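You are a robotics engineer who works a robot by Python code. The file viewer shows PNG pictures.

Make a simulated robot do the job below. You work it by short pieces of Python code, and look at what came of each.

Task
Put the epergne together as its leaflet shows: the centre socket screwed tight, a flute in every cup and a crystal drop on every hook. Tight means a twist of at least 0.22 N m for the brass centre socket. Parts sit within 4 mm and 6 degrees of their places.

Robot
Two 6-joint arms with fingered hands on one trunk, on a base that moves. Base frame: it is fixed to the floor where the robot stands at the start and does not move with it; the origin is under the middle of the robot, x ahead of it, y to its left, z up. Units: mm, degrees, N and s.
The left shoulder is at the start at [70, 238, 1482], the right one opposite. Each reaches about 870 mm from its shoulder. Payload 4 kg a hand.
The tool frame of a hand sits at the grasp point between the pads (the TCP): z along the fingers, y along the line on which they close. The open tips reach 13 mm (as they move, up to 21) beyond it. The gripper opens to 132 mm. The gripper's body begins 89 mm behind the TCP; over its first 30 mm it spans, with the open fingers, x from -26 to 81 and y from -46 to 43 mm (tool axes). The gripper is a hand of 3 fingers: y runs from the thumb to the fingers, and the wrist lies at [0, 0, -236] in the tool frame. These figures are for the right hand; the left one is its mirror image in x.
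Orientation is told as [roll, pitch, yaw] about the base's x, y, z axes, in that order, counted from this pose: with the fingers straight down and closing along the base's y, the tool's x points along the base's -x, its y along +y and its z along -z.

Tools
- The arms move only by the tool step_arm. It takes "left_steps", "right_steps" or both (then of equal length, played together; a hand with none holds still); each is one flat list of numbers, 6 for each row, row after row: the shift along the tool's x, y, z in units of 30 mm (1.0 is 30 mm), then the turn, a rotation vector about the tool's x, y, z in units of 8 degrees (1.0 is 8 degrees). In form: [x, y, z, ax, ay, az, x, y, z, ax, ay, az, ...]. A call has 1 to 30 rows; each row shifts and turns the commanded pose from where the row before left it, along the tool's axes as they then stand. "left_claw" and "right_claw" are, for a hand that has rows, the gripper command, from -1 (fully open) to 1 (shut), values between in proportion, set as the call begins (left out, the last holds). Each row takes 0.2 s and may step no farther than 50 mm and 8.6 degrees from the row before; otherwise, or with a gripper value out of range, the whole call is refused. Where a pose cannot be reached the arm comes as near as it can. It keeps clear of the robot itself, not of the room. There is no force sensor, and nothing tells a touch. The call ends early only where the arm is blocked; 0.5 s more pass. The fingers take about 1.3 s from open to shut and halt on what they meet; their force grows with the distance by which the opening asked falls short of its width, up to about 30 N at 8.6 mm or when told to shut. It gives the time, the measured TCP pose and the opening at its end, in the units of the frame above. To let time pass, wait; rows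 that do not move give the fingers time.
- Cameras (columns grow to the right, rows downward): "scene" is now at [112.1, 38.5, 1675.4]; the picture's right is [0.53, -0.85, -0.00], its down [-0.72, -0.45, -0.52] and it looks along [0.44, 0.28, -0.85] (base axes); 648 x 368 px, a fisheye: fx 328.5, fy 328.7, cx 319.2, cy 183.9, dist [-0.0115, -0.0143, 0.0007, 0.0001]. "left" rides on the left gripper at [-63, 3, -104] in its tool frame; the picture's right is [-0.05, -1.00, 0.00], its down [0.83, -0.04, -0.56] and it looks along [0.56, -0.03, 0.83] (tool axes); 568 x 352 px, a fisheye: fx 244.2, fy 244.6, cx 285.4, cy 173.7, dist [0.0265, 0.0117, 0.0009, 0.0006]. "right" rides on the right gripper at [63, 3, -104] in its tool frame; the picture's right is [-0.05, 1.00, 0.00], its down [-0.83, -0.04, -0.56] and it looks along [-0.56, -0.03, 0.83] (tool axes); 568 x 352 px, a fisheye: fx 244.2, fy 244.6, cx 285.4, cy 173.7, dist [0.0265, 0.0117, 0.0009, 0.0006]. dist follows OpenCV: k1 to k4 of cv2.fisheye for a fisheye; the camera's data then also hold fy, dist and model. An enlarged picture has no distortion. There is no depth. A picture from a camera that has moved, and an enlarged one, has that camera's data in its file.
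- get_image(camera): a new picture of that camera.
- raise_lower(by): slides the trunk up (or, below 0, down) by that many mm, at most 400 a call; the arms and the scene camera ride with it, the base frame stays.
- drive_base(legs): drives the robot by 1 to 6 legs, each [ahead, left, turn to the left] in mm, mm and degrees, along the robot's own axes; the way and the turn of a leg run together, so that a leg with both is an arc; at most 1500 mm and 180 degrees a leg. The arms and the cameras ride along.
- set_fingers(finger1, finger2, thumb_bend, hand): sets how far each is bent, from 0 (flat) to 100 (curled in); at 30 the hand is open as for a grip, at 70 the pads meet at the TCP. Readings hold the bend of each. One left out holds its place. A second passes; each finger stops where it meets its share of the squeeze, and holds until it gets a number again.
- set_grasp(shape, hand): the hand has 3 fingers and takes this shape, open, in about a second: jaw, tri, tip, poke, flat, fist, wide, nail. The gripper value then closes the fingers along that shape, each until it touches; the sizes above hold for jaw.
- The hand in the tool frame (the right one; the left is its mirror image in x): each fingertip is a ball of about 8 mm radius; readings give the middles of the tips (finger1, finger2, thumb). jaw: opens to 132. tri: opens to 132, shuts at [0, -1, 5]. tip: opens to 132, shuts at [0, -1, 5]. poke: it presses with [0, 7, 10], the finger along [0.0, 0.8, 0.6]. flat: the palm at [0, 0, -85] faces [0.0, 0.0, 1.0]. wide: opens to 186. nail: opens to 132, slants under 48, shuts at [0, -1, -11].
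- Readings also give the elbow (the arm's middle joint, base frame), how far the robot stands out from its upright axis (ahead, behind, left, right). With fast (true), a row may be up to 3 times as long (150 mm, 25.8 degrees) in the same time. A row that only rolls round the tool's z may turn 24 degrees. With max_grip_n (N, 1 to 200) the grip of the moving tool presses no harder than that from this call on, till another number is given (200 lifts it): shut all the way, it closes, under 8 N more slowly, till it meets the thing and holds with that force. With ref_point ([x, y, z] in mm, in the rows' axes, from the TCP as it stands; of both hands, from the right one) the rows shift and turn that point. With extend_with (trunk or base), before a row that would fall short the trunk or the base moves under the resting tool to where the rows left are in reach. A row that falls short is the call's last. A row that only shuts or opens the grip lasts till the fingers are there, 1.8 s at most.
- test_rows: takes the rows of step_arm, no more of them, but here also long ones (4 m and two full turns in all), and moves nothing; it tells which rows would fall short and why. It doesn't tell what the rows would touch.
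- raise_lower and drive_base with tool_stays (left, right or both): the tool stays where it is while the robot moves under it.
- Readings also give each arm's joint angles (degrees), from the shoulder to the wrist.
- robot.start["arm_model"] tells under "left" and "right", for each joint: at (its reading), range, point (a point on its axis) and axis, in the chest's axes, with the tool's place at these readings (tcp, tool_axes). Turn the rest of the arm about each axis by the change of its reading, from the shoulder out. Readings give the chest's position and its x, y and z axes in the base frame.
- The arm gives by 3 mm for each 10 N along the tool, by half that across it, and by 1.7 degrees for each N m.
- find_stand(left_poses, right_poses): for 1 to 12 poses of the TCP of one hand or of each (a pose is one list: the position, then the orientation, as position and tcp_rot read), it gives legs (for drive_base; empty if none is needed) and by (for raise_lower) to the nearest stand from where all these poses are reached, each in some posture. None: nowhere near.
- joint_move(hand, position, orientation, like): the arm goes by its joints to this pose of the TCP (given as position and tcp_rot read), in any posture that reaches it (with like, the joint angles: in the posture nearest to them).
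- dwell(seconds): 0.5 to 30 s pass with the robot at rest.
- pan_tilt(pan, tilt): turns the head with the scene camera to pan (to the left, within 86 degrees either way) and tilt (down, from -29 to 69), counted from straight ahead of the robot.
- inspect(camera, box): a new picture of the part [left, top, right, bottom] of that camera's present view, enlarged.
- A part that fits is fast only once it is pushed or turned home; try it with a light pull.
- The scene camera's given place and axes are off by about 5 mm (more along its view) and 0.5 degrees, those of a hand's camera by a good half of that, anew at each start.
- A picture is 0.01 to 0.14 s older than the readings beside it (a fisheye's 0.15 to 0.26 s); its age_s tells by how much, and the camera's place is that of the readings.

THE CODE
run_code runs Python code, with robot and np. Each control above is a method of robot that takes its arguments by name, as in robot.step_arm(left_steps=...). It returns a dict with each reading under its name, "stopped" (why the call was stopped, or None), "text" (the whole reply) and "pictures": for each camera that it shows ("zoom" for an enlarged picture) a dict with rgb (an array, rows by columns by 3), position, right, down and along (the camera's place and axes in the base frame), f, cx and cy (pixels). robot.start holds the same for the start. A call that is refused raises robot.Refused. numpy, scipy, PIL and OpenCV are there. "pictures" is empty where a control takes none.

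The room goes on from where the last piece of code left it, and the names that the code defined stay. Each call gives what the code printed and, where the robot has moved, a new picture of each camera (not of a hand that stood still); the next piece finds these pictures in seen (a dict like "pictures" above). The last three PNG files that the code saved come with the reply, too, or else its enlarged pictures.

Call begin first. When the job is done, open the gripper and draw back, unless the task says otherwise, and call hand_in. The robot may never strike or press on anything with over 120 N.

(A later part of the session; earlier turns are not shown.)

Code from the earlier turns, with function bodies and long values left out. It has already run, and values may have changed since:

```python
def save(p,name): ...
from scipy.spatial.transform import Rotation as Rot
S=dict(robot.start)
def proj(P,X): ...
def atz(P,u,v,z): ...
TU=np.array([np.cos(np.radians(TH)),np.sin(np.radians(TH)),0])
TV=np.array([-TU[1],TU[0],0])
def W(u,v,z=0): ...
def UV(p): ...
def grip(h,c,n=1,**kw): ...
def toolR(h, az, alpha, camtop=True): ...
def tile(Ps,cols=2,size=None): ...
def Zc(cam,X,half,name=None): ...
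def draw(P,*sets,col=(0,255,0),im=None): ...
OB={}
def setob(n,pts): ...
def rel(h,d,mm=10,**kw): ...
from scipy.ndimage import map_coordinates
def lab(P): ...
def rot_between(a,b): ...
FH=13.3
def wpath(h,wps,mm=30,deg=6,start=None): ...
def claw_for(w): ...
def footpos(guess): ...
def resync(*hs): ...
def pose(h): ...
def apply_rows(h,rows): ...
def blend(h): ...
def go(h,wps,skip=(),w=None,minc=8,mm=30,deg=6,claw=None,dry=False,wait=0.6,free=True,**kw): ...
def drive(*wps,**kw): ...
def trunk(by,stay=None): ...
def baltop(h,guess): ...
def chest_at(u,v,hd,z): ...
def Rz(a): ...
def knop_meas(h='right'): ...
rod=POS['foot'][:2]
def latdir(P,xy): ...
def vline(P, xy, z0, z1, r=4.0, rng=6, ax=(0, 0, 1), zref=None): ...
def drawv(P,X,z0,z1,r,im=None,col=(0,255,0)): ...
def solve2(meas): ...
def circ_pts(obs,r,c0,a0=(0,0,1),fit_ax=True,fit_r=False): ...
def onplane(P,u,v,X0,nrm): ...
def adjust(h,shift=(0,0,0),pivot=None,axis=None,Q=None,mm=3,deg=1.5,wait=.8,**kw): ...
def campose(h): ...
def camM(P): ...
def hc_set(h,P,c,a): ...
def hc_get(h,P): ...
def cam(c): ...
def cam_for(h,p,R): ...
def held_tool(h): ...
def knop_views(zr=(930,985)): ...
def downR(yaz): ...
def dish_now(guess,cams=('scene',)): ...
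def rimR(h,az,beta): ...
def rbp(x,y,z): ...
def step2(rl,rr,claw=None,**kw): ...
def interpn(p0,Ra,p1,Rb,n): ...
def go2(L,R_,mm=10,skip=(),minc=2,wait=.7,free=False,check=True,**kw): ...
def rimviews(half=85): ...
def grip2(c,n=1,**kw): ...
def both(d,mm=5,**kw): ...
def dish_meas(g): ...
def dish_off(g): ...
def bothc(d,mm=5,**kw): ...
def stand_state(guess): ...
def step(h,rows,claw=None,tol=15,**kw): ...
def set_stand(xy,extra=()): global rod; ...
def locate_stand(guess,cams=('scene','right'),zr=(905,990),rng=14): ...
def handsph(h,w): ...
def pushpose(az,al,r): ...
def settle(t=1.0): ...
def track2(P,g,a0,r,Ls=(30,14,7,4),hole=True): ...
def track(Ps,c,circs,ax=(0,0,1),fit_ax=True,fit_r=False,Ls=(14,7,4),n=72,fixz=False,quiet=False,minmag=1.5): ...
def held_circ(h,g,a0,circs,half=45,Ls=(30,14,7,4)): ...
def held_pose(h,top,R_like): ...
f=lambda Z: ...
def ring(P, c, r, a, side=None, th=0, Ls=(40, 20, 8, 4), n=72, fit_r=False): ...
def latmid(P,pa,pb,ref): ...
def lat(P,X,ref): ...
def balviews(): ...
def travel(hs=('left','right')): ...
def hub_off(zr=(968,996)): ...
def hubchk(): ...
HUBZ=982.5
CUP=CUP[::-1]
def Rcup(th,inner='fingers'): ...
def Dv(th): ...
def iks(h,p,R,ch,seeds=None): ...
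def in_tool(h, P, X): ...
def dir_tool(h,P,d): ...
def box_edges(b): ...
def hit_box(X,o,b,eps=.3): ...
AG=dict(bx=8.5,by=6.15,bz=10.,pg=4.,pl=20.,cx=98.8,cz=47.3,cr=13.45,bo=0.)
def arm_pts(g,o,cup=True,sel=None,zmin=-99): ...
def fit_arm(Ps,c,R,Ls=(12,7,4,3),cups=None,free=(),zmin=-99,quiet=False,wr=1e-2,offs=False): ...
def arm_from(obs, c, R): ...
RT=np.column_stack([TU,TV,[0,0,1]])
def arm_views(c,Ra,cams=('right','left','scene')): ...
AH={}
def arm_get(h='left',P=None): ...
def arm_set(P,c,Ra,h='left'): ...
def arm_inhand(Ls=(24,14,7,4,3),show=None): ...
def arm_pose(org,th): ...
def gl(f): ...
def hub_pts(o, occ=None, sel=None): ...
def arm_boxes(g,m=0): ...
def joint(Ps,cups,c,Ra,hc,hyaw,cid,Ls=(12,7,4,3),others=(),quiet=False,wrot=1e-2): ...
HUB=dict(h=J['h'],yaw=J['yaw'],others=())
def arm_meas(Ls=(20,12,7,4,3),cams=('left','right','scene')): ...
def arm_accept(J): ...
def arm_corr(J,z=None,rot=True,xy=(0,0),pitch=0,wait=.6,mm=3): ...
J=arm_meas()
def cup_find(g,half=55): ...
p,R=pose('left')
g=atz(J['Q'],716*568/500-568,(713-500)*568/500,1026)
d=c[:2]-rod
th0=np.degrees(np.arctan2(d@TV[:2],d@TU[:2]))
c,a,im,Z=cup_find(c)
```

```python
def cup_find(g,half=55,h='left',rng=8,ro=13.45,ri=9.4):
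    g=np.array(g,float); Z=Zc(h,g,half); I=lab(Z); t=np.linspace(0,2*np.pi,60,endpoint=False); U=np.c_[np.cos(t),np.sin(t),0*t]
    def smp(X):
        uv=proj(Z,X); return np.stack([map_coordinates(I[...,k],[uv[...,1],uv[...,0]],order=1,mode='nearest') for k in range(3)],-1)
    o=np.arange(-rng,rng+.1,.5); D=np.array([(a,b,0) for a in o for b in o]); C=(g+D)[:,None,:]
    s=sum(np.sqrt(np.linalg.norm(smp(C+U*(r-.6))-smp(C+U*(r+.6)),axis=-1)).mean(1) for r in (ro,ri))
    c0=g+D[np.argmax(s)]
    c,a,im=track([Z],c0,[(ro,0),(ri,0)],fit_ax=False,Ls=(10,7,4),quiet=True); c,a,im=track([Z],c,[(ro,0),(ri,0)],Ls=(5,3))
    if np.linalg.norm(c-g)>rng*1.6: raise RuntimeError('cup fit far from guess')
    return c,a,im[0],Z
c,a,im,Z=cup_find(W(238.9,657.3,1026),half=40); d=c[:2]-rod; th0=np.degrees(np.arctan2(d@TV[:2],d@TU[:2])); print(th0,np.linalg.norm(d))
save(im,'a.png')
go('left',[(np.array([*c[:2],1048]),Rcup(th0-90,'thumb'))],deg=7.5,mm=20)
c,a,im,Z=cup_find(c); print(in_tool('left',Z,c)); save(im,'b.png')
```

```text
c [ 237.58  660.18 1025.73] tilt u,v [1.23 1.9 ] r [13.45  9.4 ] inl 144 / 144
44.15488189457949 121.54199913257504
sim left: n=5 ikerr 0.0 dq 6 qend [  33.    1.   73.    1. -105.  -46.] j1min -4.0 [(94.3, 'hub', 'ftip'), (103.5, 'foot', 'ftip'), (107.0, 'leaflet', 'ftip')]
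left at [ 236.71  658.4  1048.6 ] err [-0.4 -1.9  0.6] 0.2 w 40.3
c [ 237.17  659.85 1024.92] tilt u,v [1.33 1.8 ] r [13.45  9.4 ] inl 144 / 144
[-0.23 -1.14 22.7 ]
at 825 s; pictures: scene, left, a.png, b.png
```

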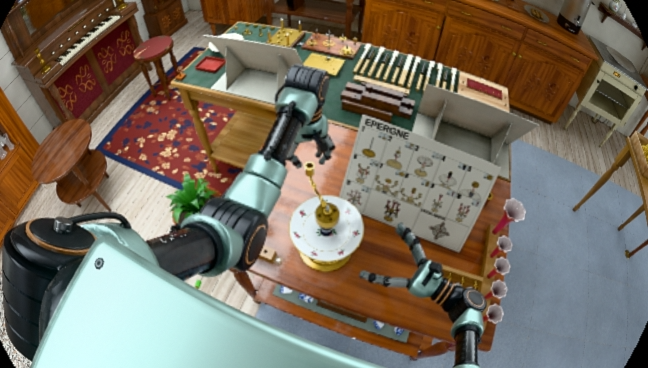

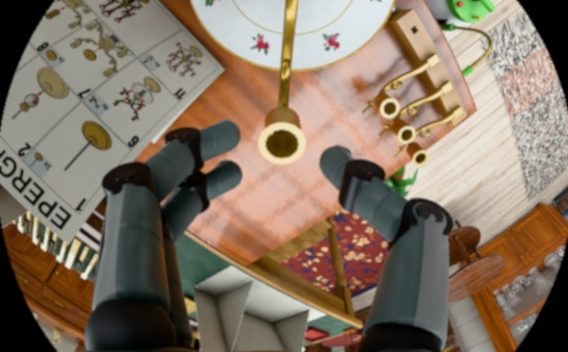

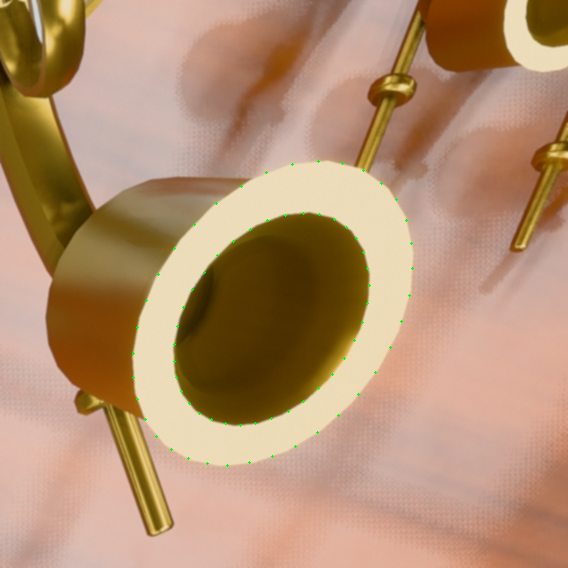

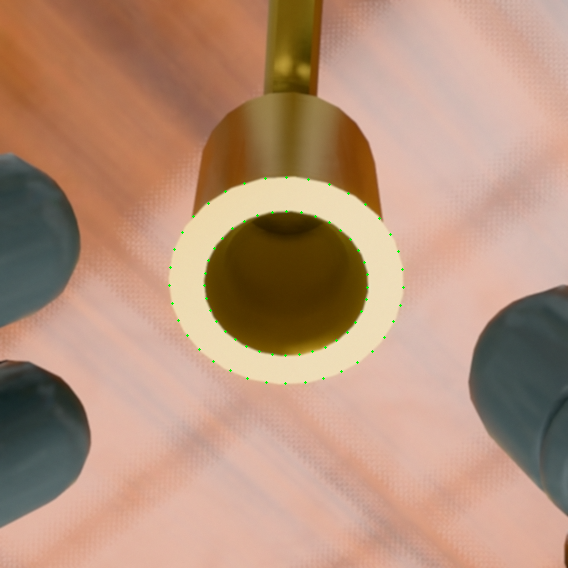

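```python
def turn_hub(deg,h='left',stepdeg=3,skip=()):
    p,R=pose(h); n=int(np.ceil(abs(deg)/stepdeg)); r3=np.array([*rod,0.])
    wps=[(r3+Rz(deg*i/n)@(p-r3),Rz(deg*i/n)@R) for i in range(1,n+1)]
    return go(h,wps,mm=50,deg=8,skip=skip)
rel('left',[0,0,-29],mm=8)
turn_hub(20)
Zh=Zc('right',HUB['h'],45); save(Zh,'a.png')
```

```text
sim left: n=7 ikerr 0.0 dq 3 qend [  25.    5.   79.    5. -104.  -27.] j1min 1.0 [(80.0, 'hub', 'ftip'), (96.2, 'dish', 'ftip'), (100.2, 'foot', 'ftip')]
left at [ 203.78  684.69 1019.4 ] err [0.4 0.4 0.2] 0.4 w 40.6
at 829 s; pictures: scene, left, a.png
```

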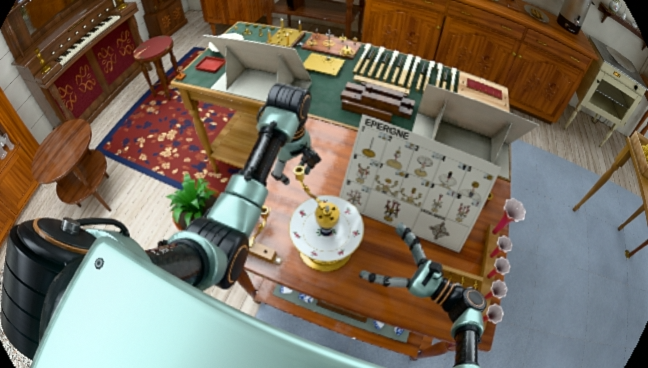

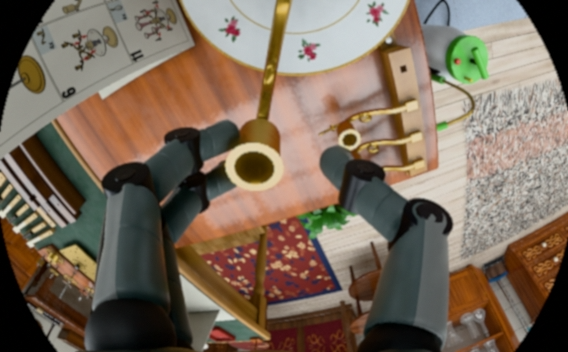

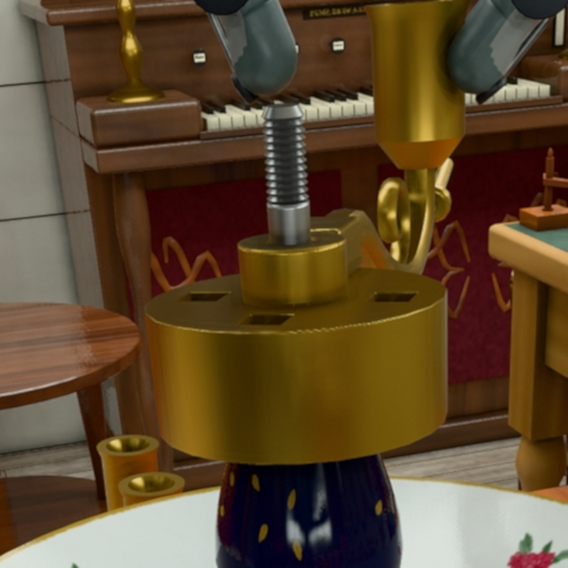

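```python
turn_hub(75)
turn_hub(-4)
p,R=pose('left'); c,a,im,Z=cup_find(p+[0,0,6]); d=c[:2]-rod; print(np.degrees(np.arctan2(d@TV[:2],d@TU[:2])))
rel('left',[0,0,30],mm=10); settle(.6)
def arm_cloud():
    stem=np.array([(0,0,5),(20,0,7),(40,0,-2),(60,0,-8),(80,0,-7),(95,0,2),(100,0,12)],float); hook=np.array([(100,0,0),(140,0,12)],float)
    pts=[]
    for L_,r in((stem,4),(hook,3)):
        for a_,b_ in zip(L_[:-1],L_[1:]):
            for s in np.linspace(0,1,8): pts+= [a_+(b_-a_)*s+r*np.array(k_) for k_ in((0,0,1),(0,0,-1),(0,1,0),(0,-1,0))]
    t=np.linspace(0,2*np.pi,16,endpoint=False)
    for z in np.arange(14,48,4): pts+=list(np.c_[99.7+13.5*np.cos(t),13.5*np.sin(t),z+0*t])
    pts+=list(np.c_[72+9*np.cos(t),0*t,8+9*np.sin(t)])
    return np.array(pts)
ARMC=arm_cloud()
def set_mounted(azs):
    for k_ in list(OB):
        if k_.startswith('mnt'): del OB[k_]
    for i,az in enumerate(azs): setob(f'mnt{i}',(ARMC+[19.55,0,-2])@Rz(FH+az).T+[*rod,HUBZ+1])
set_mounted([134]); del OB['arm0']
Zh=Zc('right',HUB['h'],60); save(draw(Zh,OB['mnt0'].data),'a.png')
```

```text
sim left: n=25 ikerr 0.0 dq 3 qend [  -0.    1.  113.    1. -113.   50.] j1min 1.0 [(80.2, 'hub', 'ftip'), (96.3, 'dish', 'ftip'), (100.4, 'foot', 'ftip')]
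left at [  60.16  652.25 1019.5 ] err [ 1.9 -2.3  0.3] 0.2 w 40.5
sim left: n=2 ikerr 0.0 dq 2 qend [   1.    2.  112.    2. -113.   46.] j1min 0.0 [(79.6, 'hub', 'ftip'), (96.2, 'dish', 'ftip'), (99.6, 'foot', 'ftip')]
left at [  66.31  659.12 1019.1 ] err [ 1.7 -1.  -0.2] 0.5 w 40.5
c [  64.99  664.8  1024.73] tilt u,v [-2.86  0.53] r [13.45  9.4 ] inl 139 / 143
133.72223486888765
Traceback (most recent call last):
  File "code173", line 5, in <module>
    rel('left',[0,0,30],mm=10); settle(.6)
    ~~~^^^^^^^^^^^^^^^^^^^^^^^
  File "code35", line 4, in rel
    return step(h,[list(R.T@d/n/30)+[0,0,0]]*n,**kw)
  File "code95", line 9, in step
    if np.linalg.norm(reading(h)[0]-CMD[h][0])>tol: raise RuntimeError(f'off by {reading(h)[0]-CMD[h][0]} (CMD kept)')
                                                    ^^^^^^^^^^^^^^^^^^^^^^^^^^^^^^^^^^^^^^^^^^^^^^^^^^^^^^^^^^^^^^^^^^
RuntimeError: off by [  1.66  -1.92 -16.04] (CMD kept)
at 837 s; pictures: scene, left, 1580_zoom.png
```

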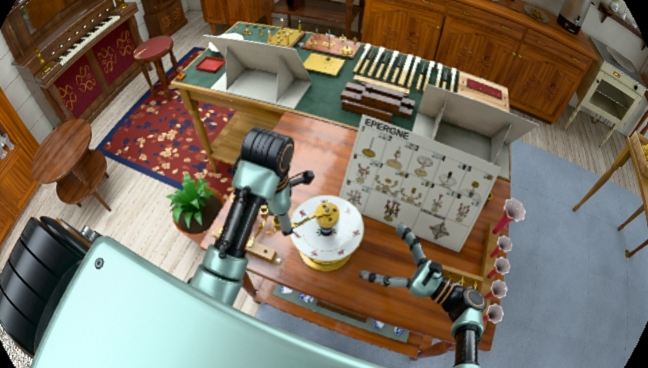

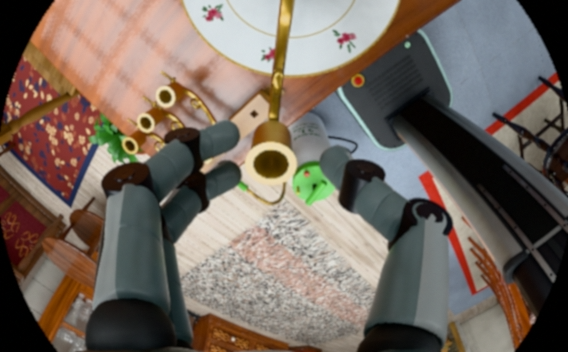

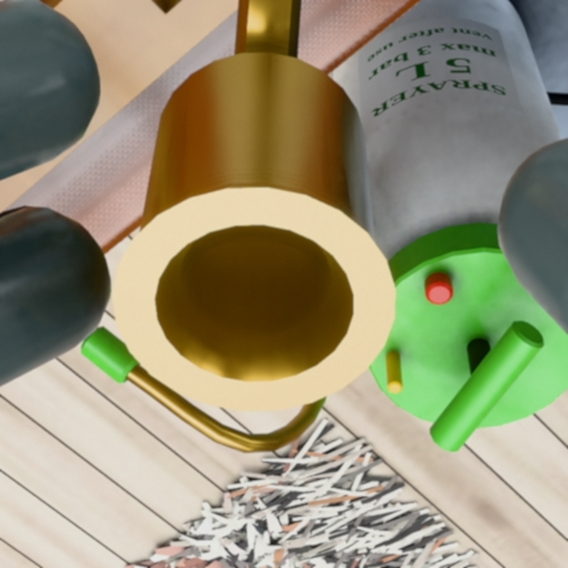

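```python
settle(.5); resync('left'); p,R=pose('left'); print(UV(p),S['left_joint angles'])
def arm_cloud():
    stem=np.array([(0,0,5),(20,0,7),(40,0,-2),(60,0,-8),(80,0,-7),(95,0,2),(100,0,12)],float); hook=np.array([(100,0,0),(140,0,12)],float)
    pts=[]
    for L_,r in((stem,4),(hook,3)):
        for a_,b_ in zip(L_[:-1],L_[1:]):
            for s in np.linspace(0,1,8): pts+= [a_+(b_-a_)*s+r*np.array(k_) for k_ in((0,0,1),(0,0,-1),(0,1,0),(0,-1,0))]
    t=np.linspace(0,2*np.pi,16,endpoint=False)
    for z in np.arange(14,48,4): pts+=list(np.c_[99.7+13.5*np.cos(t),13.5*np.sin(t),z+0*t])
    pts+=list(np.c_[72+9*np.cos(t),0*t,8+9*np.sin(t)])
    return np.array(pts)
ARMC=arm_cloud()
def set_mounted(azs):
    for k_ in list(OB):
        if k_.startswith('mnt'): del OB[k_]
    for i,az in enumerate(azs): setob(f'mnt{i}',(ARMC+[19.55,0,-2])@Rz(FH+az).T+[*rod,HUBZ+1])
set_mounted([134]); OB.pop('arm0',None)
def lean(deg,az=0): return Rot.from_rotvec(-np.radians(deg)*Dv(az+90)).as_matrix()   # fingers swing towards azimuth az
go('left',[(p+[0,0,8],lean(6)@R,5),(p+[0,0,24],lean(10)@R,8)],minc=1)
c=CUP[1]+[-2,0,0]
go('left',[(W(150,765,1045),lean(3)@Rcup(10,'thumb')),(np.array([*c[:2],1000]),Rcup(0,'thumb')),(np.array([*c[:2],885]),None)],claw=claw_for(44))
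c,a,im,Z=cup_find(c); ct=in_tool('left',Z,c); print(ct); save(im,'a.png')
Zh=Zc('right',HUB['h'],70); save(draw(Zh,OB['mnt0'].data),'b.png')
```

```text
[  66.41  658.69 1033.1 ] [1.9, 1.8, 0.0, 113.6, 1.8, -115.5, 46.6]
sim left: n=4 ikerr 0.0 dq 3 qend [  -3.    2.  123.    2. -110.   47.] j1min 2.0 [(6.9, 'mnt0', 'ftip'), (86.5, 'hub', 'ftip'), (98.7, 'foot', 'ftip')]
left at [  64.67  658.28 1058.6 ] err [-1.6 -0.8  1.5] 0.5 w 40.5
sim left: n=13 ikerr 0.0 dq 7 qend [ 18.  15.  63.  14. -82.  -6.] j1min 2.0 [(11.2, 'mnt0', 'ttip'), (17.6, 'arm1', 'ftip'), (32.7, 'arm2', 'ftip')]
left at [157.64 773.79 883.4 ] err [ 2.8  0.5 -1.6] 0.2 w 45.1
c [154.69 772.39 858.08] tilt u,v [1.85 0.03] r [13.45  9.4 ] inl 144 / 144
[-1.86 -3.58 24.09]
at 843 s; pictures: scene, left, a.png, b.png
```

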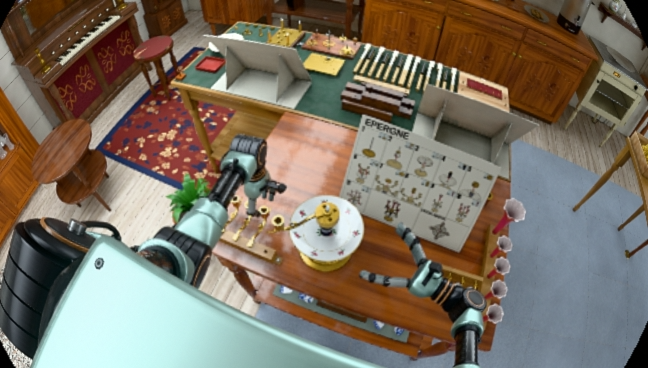

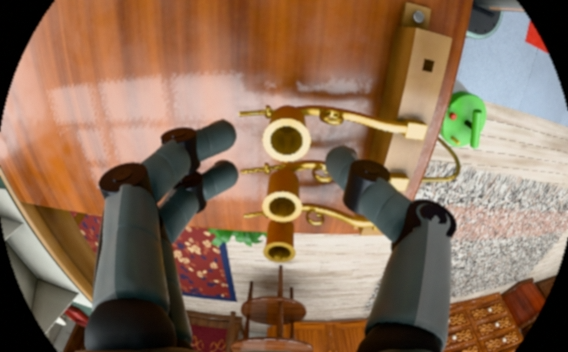

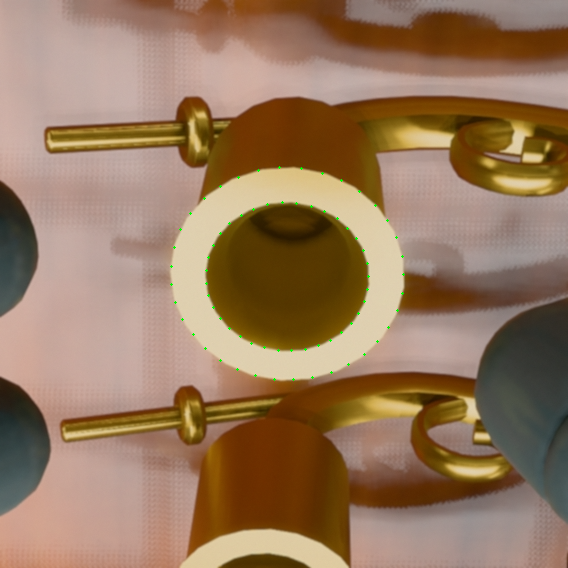

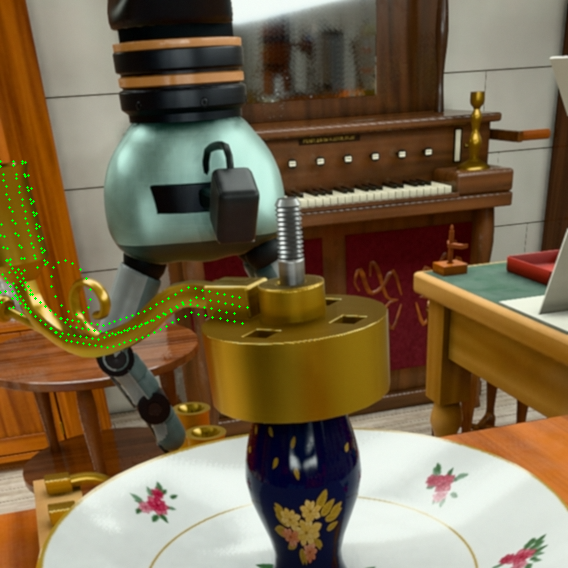

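```python
def arm_score(P,cands,zmin=-99,bl=.5):
    c,Ra=cands[len(cands)//2]; X,T,V=arm_pts(AG,Ra.T@(P['position']-c),False,zmin=zmin); I=lab(P)
    Xw=np.array([X@R.T+c for c,R in cands]); uv=proj(P,Xw); t=proj(P,X@Ra.T+c+.1*T@Ra.T)-proj(P,X@Ra.T+c); t/=np.linalg.norm(t,axis=1)[:,None]; nr=np.c_[t[:,1],-t[:,0]]
    w=max(1.5,bl*np.linalg.norm(proj(P,c+P['right'])-proj(P,c)))
    smp=lambda q: np.stack([map_coordinates(I[...,k],[q[...,1],q[...,0]],order=1,mode='nearest') for k in range(3)],-1)
    return np.sqrt(np.minimum(np.linalg.norm(smp(uv+nr*w)-smp(uv-nr*w),axis=-1),40)).mean(1)
def cup_fit(Q,g,a0,rng=6):
    I=lab(Q); e1=np.cross(a0,[1,0,0]); e1/=np.linalg.norm(e1); e2=np.cross(a0,e1); t=np.linspace(0,2*np.pi,60,endpoint=False); U=np.outer(np.cos(t),e1)+np.outer(np.sin(t),e2)
    def smp(X):
        uv=proj(Q,X); return np.stack([map_coordinates(I[...,k],[uv[...,1],uv[...,0]],order=1,mode='nearest') for k in range(3)],-1)
    o=np.arange(-rng,rng+.1,.5); D=np.array([a*e1+b*e2 for a in o for b in o]); C=(g+D)[:,None,:]
    s=sum(np.sqrt(np.linalg.norm(smp(C+U*(r-.6))-smp(C+U*(r+.6)),axis=-1)).mean(1) for r in (13.45,9.4))
    c,a,im=track([Q],g+D[np.argmax(s)],[(13.45,0),(9.4,0)],a0,Ls=(12,8,5,3),quiet=True); return c,a
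CUPM=np.array([99.7,0,47.2])
def arm_coarse(Ps,Q,c,Ra,offs=None,zmin=-99):
    cc,a=cup_fit(Q,c+Ra@CUPM,Ra[:,2]); R1=rot_between(Ra[:,2],a)@Ra
    cands=[]
    for yw in np.arange(-7,7.1,.35):
        for pt in np.arange(-2,2.1,.4):
            for rl in (-2,-1,0,1,2):
                R=R1@Rot.from_euler('xyz',[rl,pt,yw],degrees=True).as_matrix(); cands.append((cc-R@CUPM,R))
    s=sum(arm_score(P,[(c_+(0 if offs is None else offs[i]),R_) for c_,R_ in cands],zmin) for i,P in enumerate(Ps)); return cands[int(np.argmax(s))]
def arm_inhand():
    c,Ra=arm_get(); P=Zc('left',c+Ra@[0,0,-4],45); Q=Zc('left',c+Ra@CUPM,55); Q=dict(Q,position=P['position'])
    c,Ra=arm_get(P=P); c1,R1=arm_coarse([P],Q,c,Ra); c1,R1,ims,_=fit_arm([P,Q],c1,R1,Ls=(7,4,3),cups=[False,True])
    print('  in-hand change',(Ra.T@(c1-c)).round(2),np.degrees(Rot.from_matrix(Ra.T@R1).as_rotvec()).round(2),'t',S['clock'],'w',S['left_width']); arm_set(P,c1,R1); return ims
def pick_arm(c,Z,depth=12.5):
    ct=in_tool('left',Z,c); p,R=pose('left'); d=R@(ct-[0,-.3,-depth])
    rel('left',[d[0],d[1],0]); rel('left',[0,0,d[2]],mm=8); settle(.5)
    c,a,im,Z=cup_find(c); ct=in_tool('left',Z,c); print('cup in tool',ct); d=R@(ct-[0,-.3,-depth])
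    if np.linalg.norm(d)>.7: rel('left',d)
    grip('left',claw_for(15),n=6); settle(.5)
    Z=Zc('left',c,55); Ra=RT@Rot.from_euler('y',1.85,degrees=True).as_matrix(); c,a=cup_fit(Z,c,Ra[:,2]); print('cup in tool',in_tool('left',Z,c)); arm_set(Z,c-Ra@CUPM,Ra)
    ims=arm_inhand(); rel('left',[0,0,14],mm=2.8); settle(.5); ims+=arm_inhand(); return ims
ims=pick_arm(c,Z); save(tile(ims,2,450),'a.png')
```

```text
c [153.78 772.77 859.85] tilt u,v [ 1.82 -0.23] r [13.45  9.4 ] inl 144 / 144
cup in tool [  0.82   1.   -12.34]
left width 18.5 bend [69.0, 66.0, 64.0] tips [[-11.7, 11.6, 2.5], [12.2, 15.7, 3.9], [0.7, -15.9, 2.6]]
cup in tool [  1.85   1.35 -12.84]
org [ 52.69 774.01 816.32] yaw 0.39 pitch(cup up) -2.95 roll -0.58 inl 110 / 114 {} 
  in-hand change [-0.85 -1.21  1.91] [-0.6  1.1  0.4] t 848.8 w 19.5
org [ 52.47 774.49 827.82] yaw 0.82 pitch(cup up) -1.86 roll -0.51 inl 95 / 109 {} 
  in-hand change [ 0.17 -0.7  -2.72] [ 0.15 -0.99  0.4 ] t 850.8 w 17.8
at 851 s; pictures: scene, left, a.png
```

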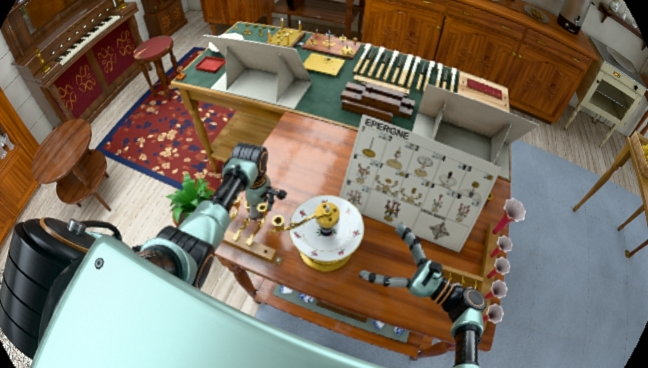

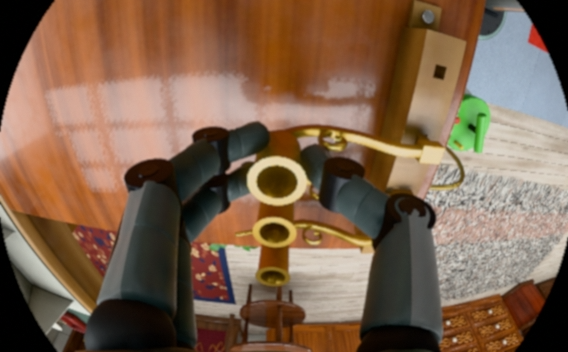

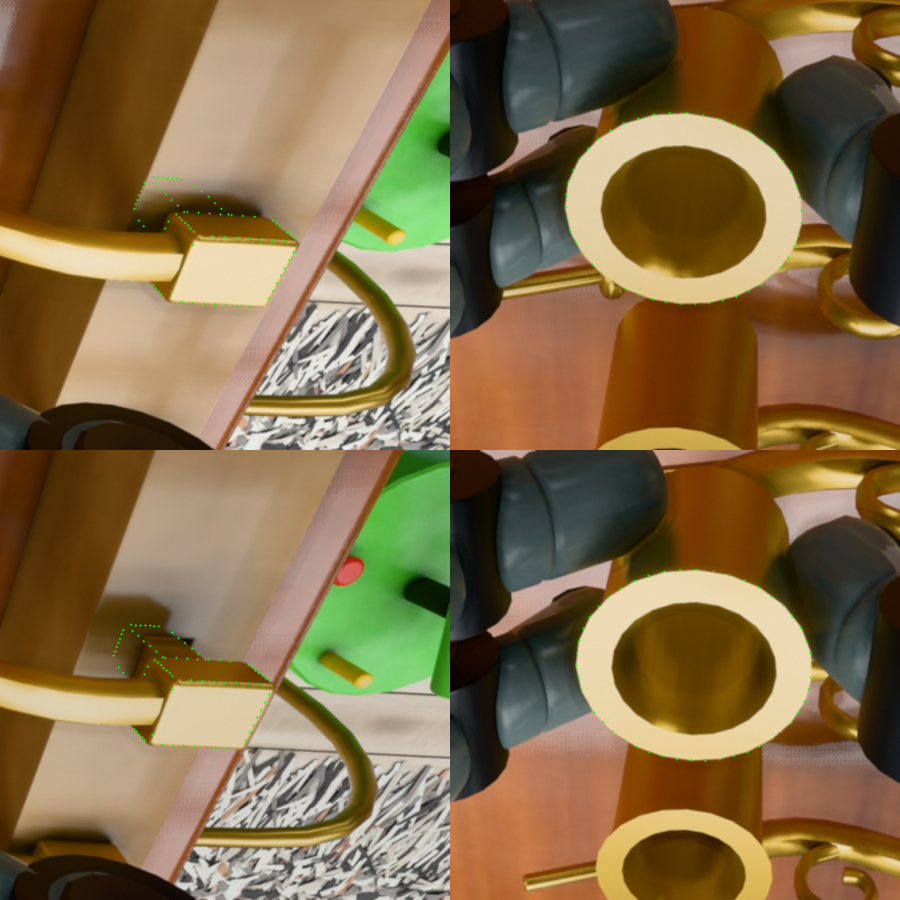

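```python
PEGC=np.array([(a,b,z) for a in(-4,4) for b in(-4,4) for z in(-23,-15,-7)]+[(a,b,z) for a in(-7,9.5) for b in(-6.3,6.3) for z in(0,9)],float)
def held_clear(h,wps,pts_tool,skip=(),mm=20):
    worst={}
    for p,R in wpath(h,wps,mm,5):
        X=pts_tool@R.T+p
        for n,t in OB.items():
            if n in skip: continue
            d=t.query(X)[0].min(); worst[n]=min(worst.get(n,1e9),round(float(d),1))
    w=sorted((v,k) for k,v in worst.items())[:3]; print('held clearance',w); return w[0][0]
def carry_arm(name,v0):
    rel('left',[0,0,26],mm=5); settle(.5); ims=arm_inhand(); OB.pop(name,None)
    c,Ra=arm_get(); hole=HUB['h']+19.55*Dv(HUB['yaw']); p,R=pose('left')
    wps=[(p+[0,0,50],None),arm_pose(W(100,v0-5,975),0),arm_pose(W(150,715,1016),20),arm_pose(hole+[0,0,36]+40*Dv(80),40),(*arm_pose(hole+[0,0,34],HUB['yaw']),14)]
    if held_clear('left',wps,np.vstack([ARMC,PEGC])@AH['R'].T+AH['c'])<4: raise RuntimeError('held part too near')
    go('left',wps,mm=28,deg=5,wait=.5); ims+=arm_inhand(); return ims
def arm_meas(Ls=(12,7,4,3),cams=('left','right','scene'),coarse=True):
    X=HUB['h']+19.55*Dv(HUB['yaw'])+[0,0,8]
    Vs=[Zc(k,X,27 if k=='scene' else 42) for k in cams]; c,Ra=arm_get(P=Vs[0])
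    Q=Zc('left',c+Ra@CUPM,55); Q=dict(Q,position=Vs[0]['position']); c0,R0_=c,Ra
    if coarse:
        c,Ra=arm_coarse([Vs[0]],Q,c,Ra,zmin=HUB['h'][2]-c[2]+1); c,Ra,_,_=fit_arm([Vs[0],Q],c,Ra,Ls=(7,4),cups=[False,True],zmin=HUB['h'][2]-c[2]+1,quiet=True)
    J=joint(Vs+[Q],[False]*len(cams)+[True],c-HUB.get('offL',np.zeros(3))*.5,Ra,HUB['h'],HUB['yaw'],list(range(len(cams)))+[0],Ls=(24,16)+Ls,others=HUB['others'])
    c1=J['c']+J['off'][0]; print('  in-hand change',(R0_.T@(c1-c0)).round(2),np.degrees(Rot.from_matrix(R0_.T@J['R']).as_rotvec()).round(2),'t',S['clock'],'w',S['left_width'])
    J['Vs']=Vs; J['Q']=Q; save(tile(J['ims'],2,500),'a.png'); return J
HUB.update(yaw=43.,others=(1,),offL=np.array([-1.5,-1.1,0]))
ims=carry_arm('arm1',773); save(tile(ims,2,400),'b.png'); J=arm_meas()
```

```text
org [ 55.63 776.46 847.62] yaw -0.92 pitch(cup up) 1.23 roll -1.1 inl 104 / 117 {} 
  in-hand change [ 2.38  2.53 -5.76] [-0.72 -2.96 -1.78] t 853.0 w 16.2
held clearance [(5.3, 'hub'), (9.3, 'foot'), (11.2, 'armrack')]
sim left: n=17 ikerr 0.0 dq 6 qend [  34.    1.   71.    1. -107.   44.] j1min 1.0 [(49.3, 'arm2', 'ftip'), (66.8, 'mnt0', 'cam'), (78.7, 'dish', 'fmid')]
left at [ 236.19  656.16 1054.  ] err [-1.3  0.9  0.3] 0.4 w 17.4
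org [ 163.96  593.65 1013.24] yaw 41.59 pitch(cup up) 2.72 roll -0.92 inl 103 / 123 {} 
  in-hand change [ 1.66  1.68 -4.75] [-1.01 -2.67 -1.02] t 857.4 w 17.4
hub [150.37 577.18 984.06] yaw 42.11 tilt [-0.2 -2.4] offs [-1.  -0.4 -0.2  0.3  1.2  1.2  0.6 -0.9 -1. ] inl [(58, 80, 97, 119), (61, 81, 103, 138), (74, 87, 139, 141), (99, 128, 67, 119)]
peg tip in hole frame (out,left,up) [3.72 1.86 7.72] yaw -0.68 pitch 1.68 roll 1.03
  in-hand change [ 0.09  0.03 -0.26] [-0.13 -0.15 -0.08] t 857.4 w 17.4
at 857 s; pictures: scene, left, b.png, a.png
```

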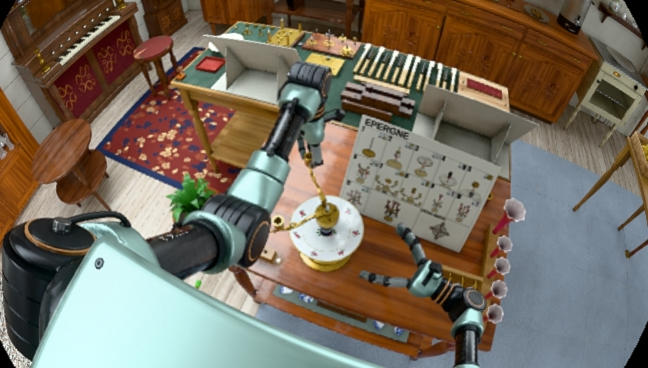

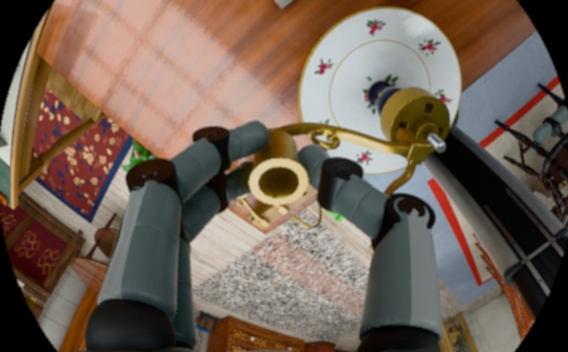

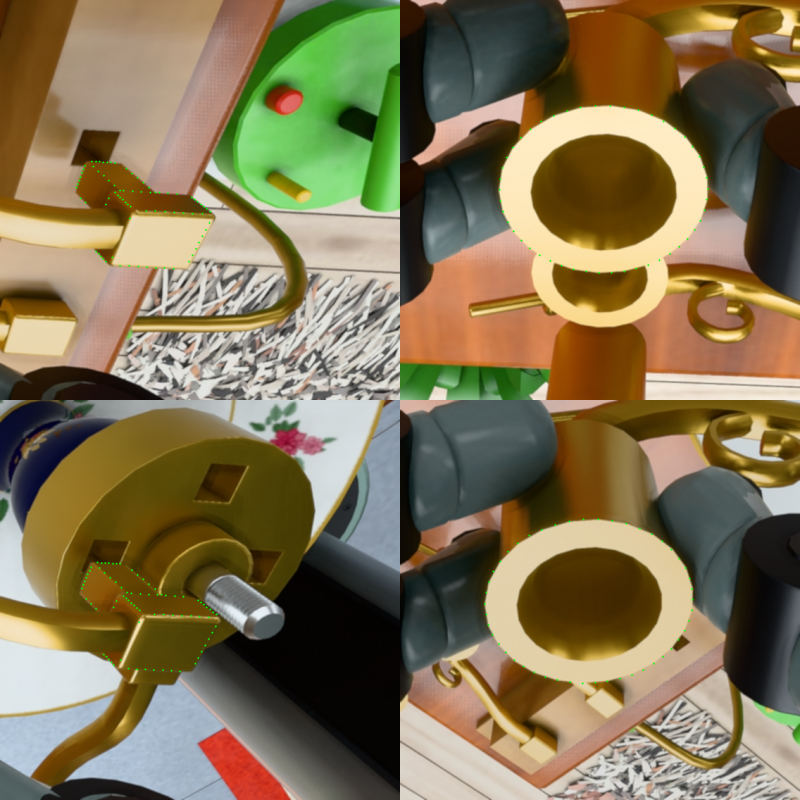

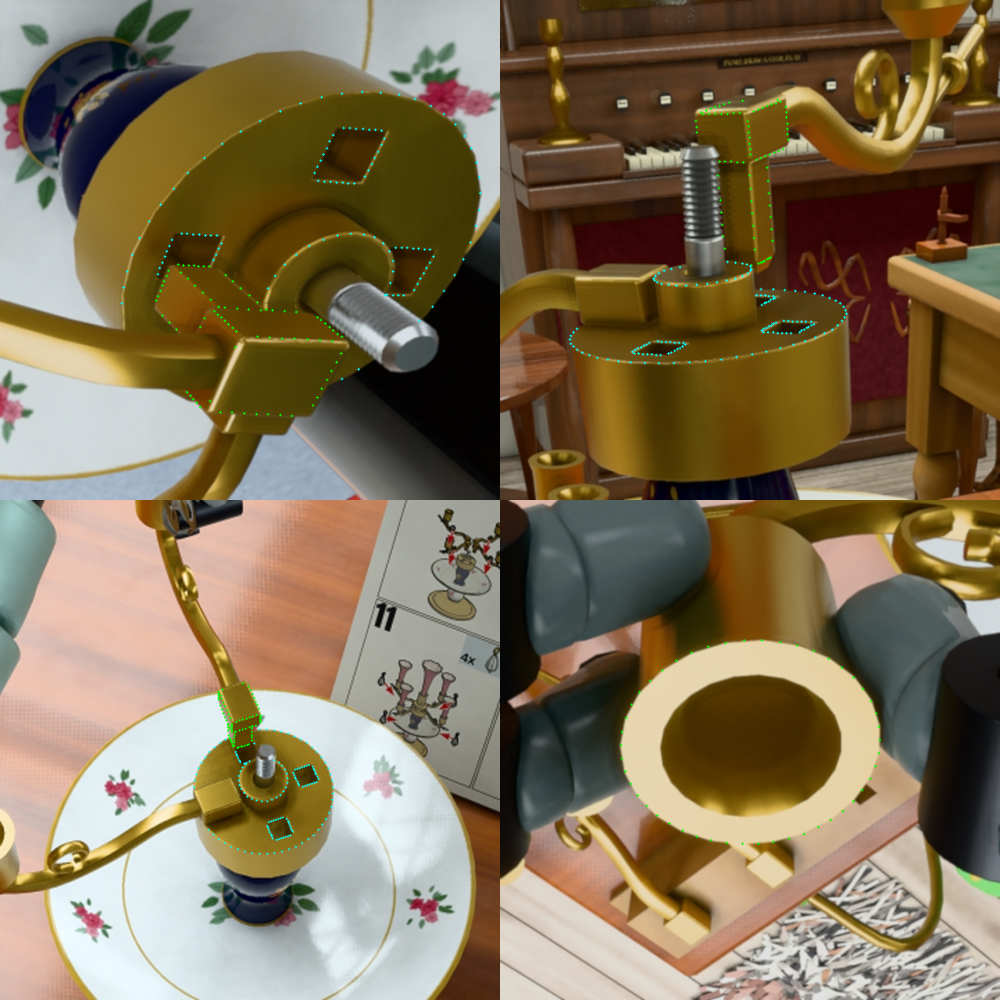

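```python
def good(J):
    return abs(J['tip'][0])<9 and abs(J['tip'][1])<9 and np.degrees(Rot.from_matrix(J['Rr']).magnitude())<8
def seat_peg(J,n=5):
    for i in range(n):
        t=J['tip']; assert good(J)
        if t[2]<1.0 and np.abs(t[:2]).max()<1.2: print('in the hole'); return J
        arm_accept(J); e=np.abs(t[:2]).max(); z=3.6 if e>1.2 else t[2]-2.5 if t[2]<4.5 else 2.5
        arm_corr(J,z=z,xy=(-.2,0),pitch=-.3,wait=.5); J=arm_meas()
    return J
J=seat_peg(J,3)
```

```text
hub [150.32 577.1  983.62] yaw 42.1 tilt [-0.2 -2.4] offs [-1.6 -1.6  0.1  0.5  1.9  1.4  1.1 -0.3 -1.5] inl [(68, 80, 72, 107), (48, 74, 98, 133), (71, 79, 137, 140), (85, 128, 56, 107)]
peg tip in hole frame (out,left,up) [ 0.09 -0.91  2.44] yaw 0.2 pitch -0.08 roll -0.2
  in-hand change [-0.03  0.12  0.14] [-0.08  0.04 -0.15] t 858.8 w 17.4
hub [149.73 575.94 984.78] yaw 42.46 tilt [-0.5 -2.3] offs [-1.5 -1.3  0.4  0.8  0.8  0.8  0.6  0.4 -1.1] inl [(57, 66, 71, 108), (47, 58, 93, 124), (60, 68, 124, 130), (81, 114, 50, 108)]
peg tip in hole frame (out,left,up) [-0.88 -0.15 -0.43] yaw -0.59 pitch -0.39 roll 0.12
  in-hand change [ 0.   -0.06  0.02] [-0.04 -0.    0.01] t 859.9 w 17.4
in the hole
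at 860 s; pictures: scene, left, a.png
```

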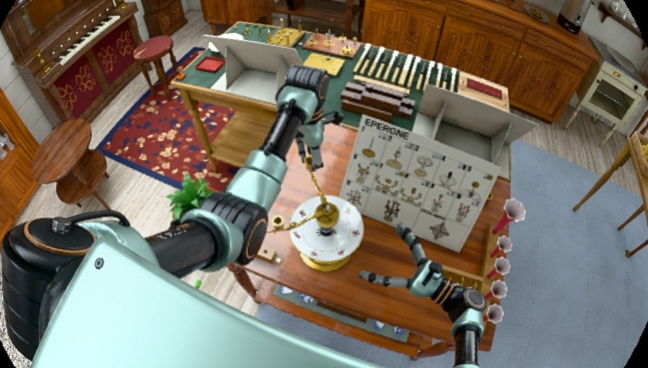

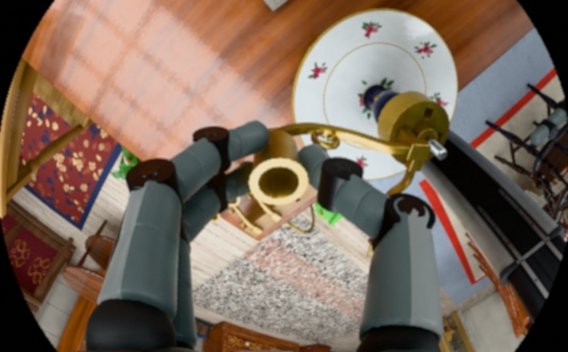

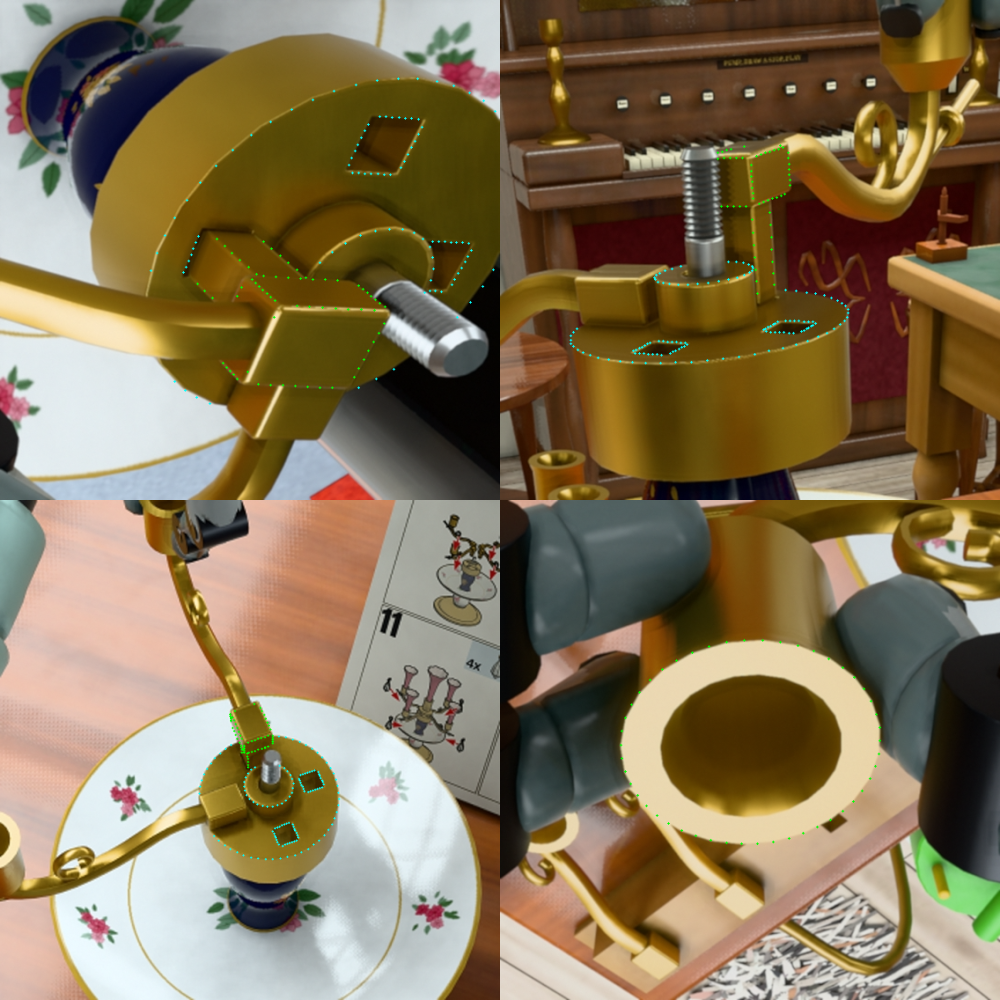

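```python
def sink_peg(J):
    for z in (-7,-14,-21.4):
        assert good(J) and abs(np.degrees(np.arcsin(J['Rr'][2,0])))<2.5
        arm_accept(J); t=J['tip']
        if z==-7: rel('left',J['RH']@[-t[0]*.6,-t[1]*.6,0])
        rel('left',J['RH'][:,2]*max(-9,z-t[2]),mm=2); settle(.5); J=arm_meas()
    return J
J=sink_peg(J)
```

```text
hub [149.27 576.17 984.73] yaw 41.8 tilt [-0.9 -2.4] offs [-2.3 -0.6  0.1  1.3  0.4  0.9  1.   0.2 -1. ] inl [(50, 60, 79, 114), (44, 51, 104, 131), (51, 56, 127, 130), (82, 108, 55, 114)]
peg tip in hole frame (out,left,up) [-0.39  0.43 -6.81] yaw 0.21 pitch -0.16 roll 0.06
  in-hand change [-0.1  -0.42  0.2 ] [-0.29  0.15  0.17] t 862.0 w 17.4
hub [149.69 575.75 984.71] yaw 42.13 tilt [-1.  -2.1] offs [-1.4 -1.3  0.3  0.8  0.8  0.9  0.6  0.5 -1.2] inl [(45, 53, 85, 107), (33, 43, 94, 124), (39, 44, 128, 130), (73, 101, 52, 107)]
peg tip in hole frame (out,left,up) [ -0.47   0.04 -14.33] yaw -0.08 pitch -0.11 roll 0.24
  in-hand change [-0.09  0.41  0.12] [0.45 0.16 0.03] t 863.8 w 17.4
hub [149.83 576.7  984.4 ] yaw 41.78 tilt [-0.5 -2.1] offs [-2.   0.1  0.1  0.9  0.   1.5  1.1 -0.2 -1.6] inl [(41, 51, 83, 112), (25, 34, 102, 122), (33, 38, 129, 130), (73, 99, 61, 112)]
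peg tip in hole frame (out,left,up) [ -1.06   0.23 -20.65] yaw 0.09 pitch -0.65 roll 0.08
  in-hand change [-0.04  0.05  0.2 ] [-0.01  0.09 -0.04] t 865.3 w 17.4
at 865 s; pictures: scene, left, a.png
```

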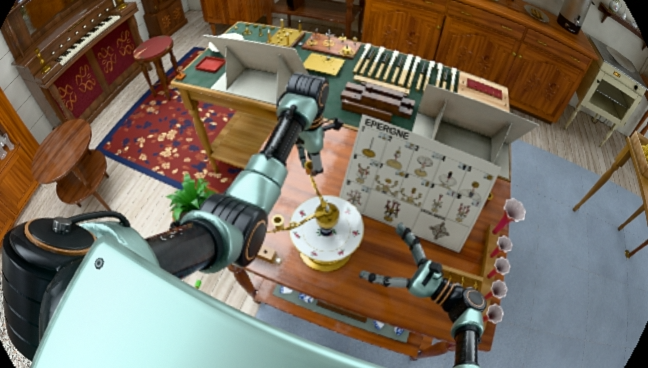

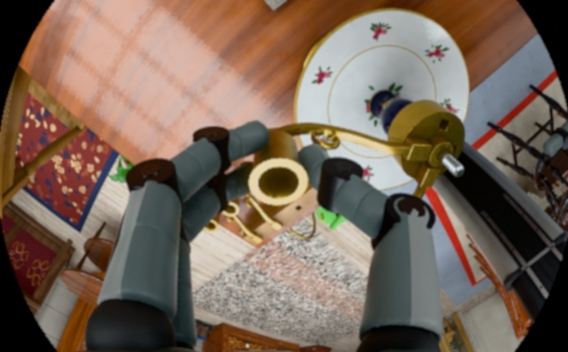

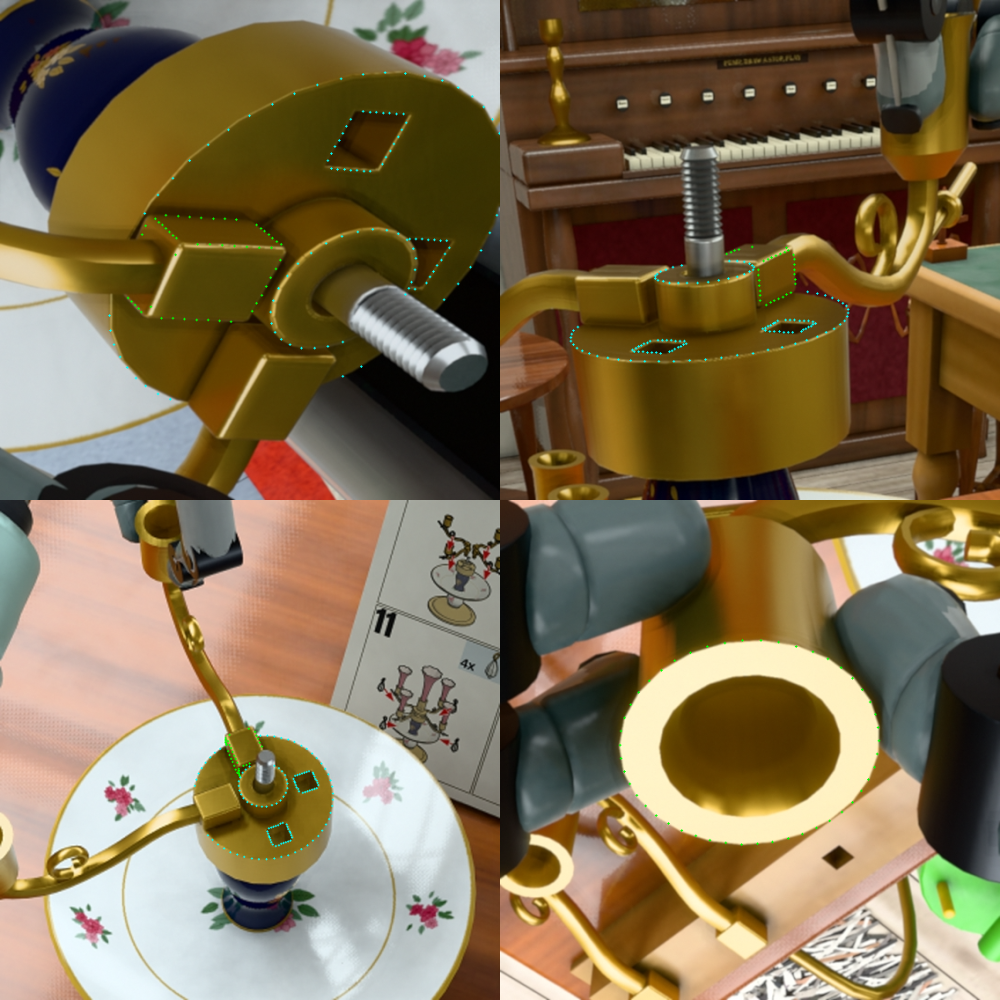

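```python
def release_and_turn(J,mounted,turn=True):
    arm_accept(J); grip('left',claw_for(28),n=3); grip('left',claw_for(46),n=2); settle(.5)
    c,a,im,Z=cup_find(J['c']+J['R']@CUPM+J['off'][0]-[0,0,3]); d=c[:2]-rod; th0=np.degrees(np.arctan2(d@TV[:2],d@TU[:2])); print('cup az',th0)
    p,R=pose('left'); rel('left',-R[:,2]*38,mm=10)
    if not turn: settle(.5); return
    set_mounted(mounted); go('left',[(np.array([*c[:2],c[2]+22]),Rcup(th0-90,'thumb'))],deg=7.5,mm=20,claw=claw_for(40),minc=5)
    c,a,im,Z=cup_find(c); ct=in_tool('left',Z,c); print(ct); p,R=pose('left'); d=R@(ct-[0,0,-5]); rel('left',[d[0],d[1],0]); rel('left',[0,0,d[2]],mm=8)
    sk=[k for k in OB if k.startswith('mnt')]
    turn_hub(134+5.3-th0,skip=sk); turn_hub(-4,skip=sk)
    p,R=pose('left'); c,a,im,Z=cup_find(p+[0,0,5]); d=c[:2]-rod; th=np.degrees(np.arctan2(d@TV[:2],d@TU[:2])); print('cup az',th)
    set_mounted([th+90*i for i in range(len(mounted))]); HUB.update(yaw=th-90-1.2,others=tuple(range(1,len(mounted)+1)))
    go('left',[(p+[0,0,10],None,5),(p+[0,0,20],lean(6)@R,5),(p+[0,0,40],lean(10)@R,8)],skip=['mnt0'])
Ro=toolR('right',FH+72,88); go('right',[(np.array([*rod,985])-235*Ro[:,2],Ro)])
release_and_turn(J,[43,133])
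c=CUP[2]+[-2,0,0]
go('left',[(W(150,790,1045),lean(3)@Rcup(10,'thumb')),(np.array([*c[:2],1000]),Rcup(0,'thumb')),(np.array([*c[:2],885]),None)],claw=claw_for(44))
c,a,im,Z=cup_find(c); save(im,'a.png'); save(Zc('right',HUB['h'],60),'b.png')
```

```text
sim right: n=3 ikerr 0.0 dq 3 qend [ -4.   6.  69. 101. -75. -25.] j1min -2.0 [(55.1, 'flute0', 'wrist'), (81.8, 'droprack', 'wrist'), (93.8, 'flute1', 'wrist')]
right at [ 76.85 352.47 992.3 ] err [-1.   0.1 -0.9] 0.4 w 132.0
left width 28.7 bend [62.0, 62.0, 61.0] tips [[-12.0, 21.6, 4.6], [11.3, 20.6, 4.8], [0.1, -22.3, 3.2]]
left width 45.7 bend [56.0, 56.0, 56.0] tips [[-11.9, 30.9, 4.8], [12.0, 31.4, 6.1], [-0.4, -31.9, 4.2]]
c [ 238.44  657.8  1026.51] tilt u,v [0.33 2.72] r [13.45  9.4 ] inl 144 / 144
cup az 43.05876199302637
sim left: n=13 ikerr 0.0 dq 7 qend [  33.    1.   73.    1. -106.  -47.] j1min 1.0 [(16.0, 'mnt0', 'ttip'), (82.1, 'foot', 'tmid'), (86.1, 'hub', 'ttip')]
left at [ 237.57  656.35 1047.7 ] err [-0.5 -1.6 -0.8] 0.2 w 40.0
c [ 237.93  658.47 1027.31] tilt u,v [0.21 2.6 ] r [13.45  9.4 ] inl 144 / 144
[-0.07 -0.3  21.89]
sim left: n=33 ikerr 0.0 dq 3 qend [  -0.    1.  113.    1. -113.   50.] j1min 1.0 [(79.8, 'hub', 'ftip'), (98.3, 'dish', 'ftip'), (99.1, 'foot', 'ftip')]
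left at [  60.94  654.23 1020.7 ] err [ 1.5  0.9 -0.7] 0.3 w 40.0
sim left: n=2 ikerr 0.0 dq 2 qend [   1.    2.  111.    2. -113.   46.] j1min 0.0 [(79.6, 'hub', 'ftip'), (98.1, 'dish', 'ftip'), (98.9, 'foot', 'ftip')]
left at [  64.78  659.59 1021.7 ] err [-0.5 -0.5  0.5] 0.4 w 39.7
c [  67.64  665.38 1025.47] tilt u,v [-3.04 -0.06] r [13.45  9.4 ] inl 142 / 143
cup az 132.63529073178697
sim left: n=7 ikerr 0.0 dq 3 qend [  -4.    3.  124.    3. -110.   47.] j1min 2.0 [(81.7, 'hub', 'ftip'), (98.9, 'foot', 'ftip'), (103.1, 'dish', 'ftip')]
left at [  66.57  659.37 1060.2 ] err [ 1.4 -0.2 -1.2] 0.1 w 39.7
sim left: n=12 ikerr 0.0 dq 8 qend [ 20.  20.  57.  19. -79. -10.] j1min 2.0 [(15.4, 'mnt0', 'ttip'), (17.4, 'arm2', 'ftip'), (32.8, 'arm3', 'ftip')]
left at [156.11 820.8  884.2 ] err [ 2.  -3.  -0.8] 0.4 w 43.5
c [154.55 823.48 858.87] tilt u,v [ 1.76 -0.14] r [13.45  9.4 ] inl 144 / 144
at 892 s; pictures: scene, right, left, a.png, b.png
```

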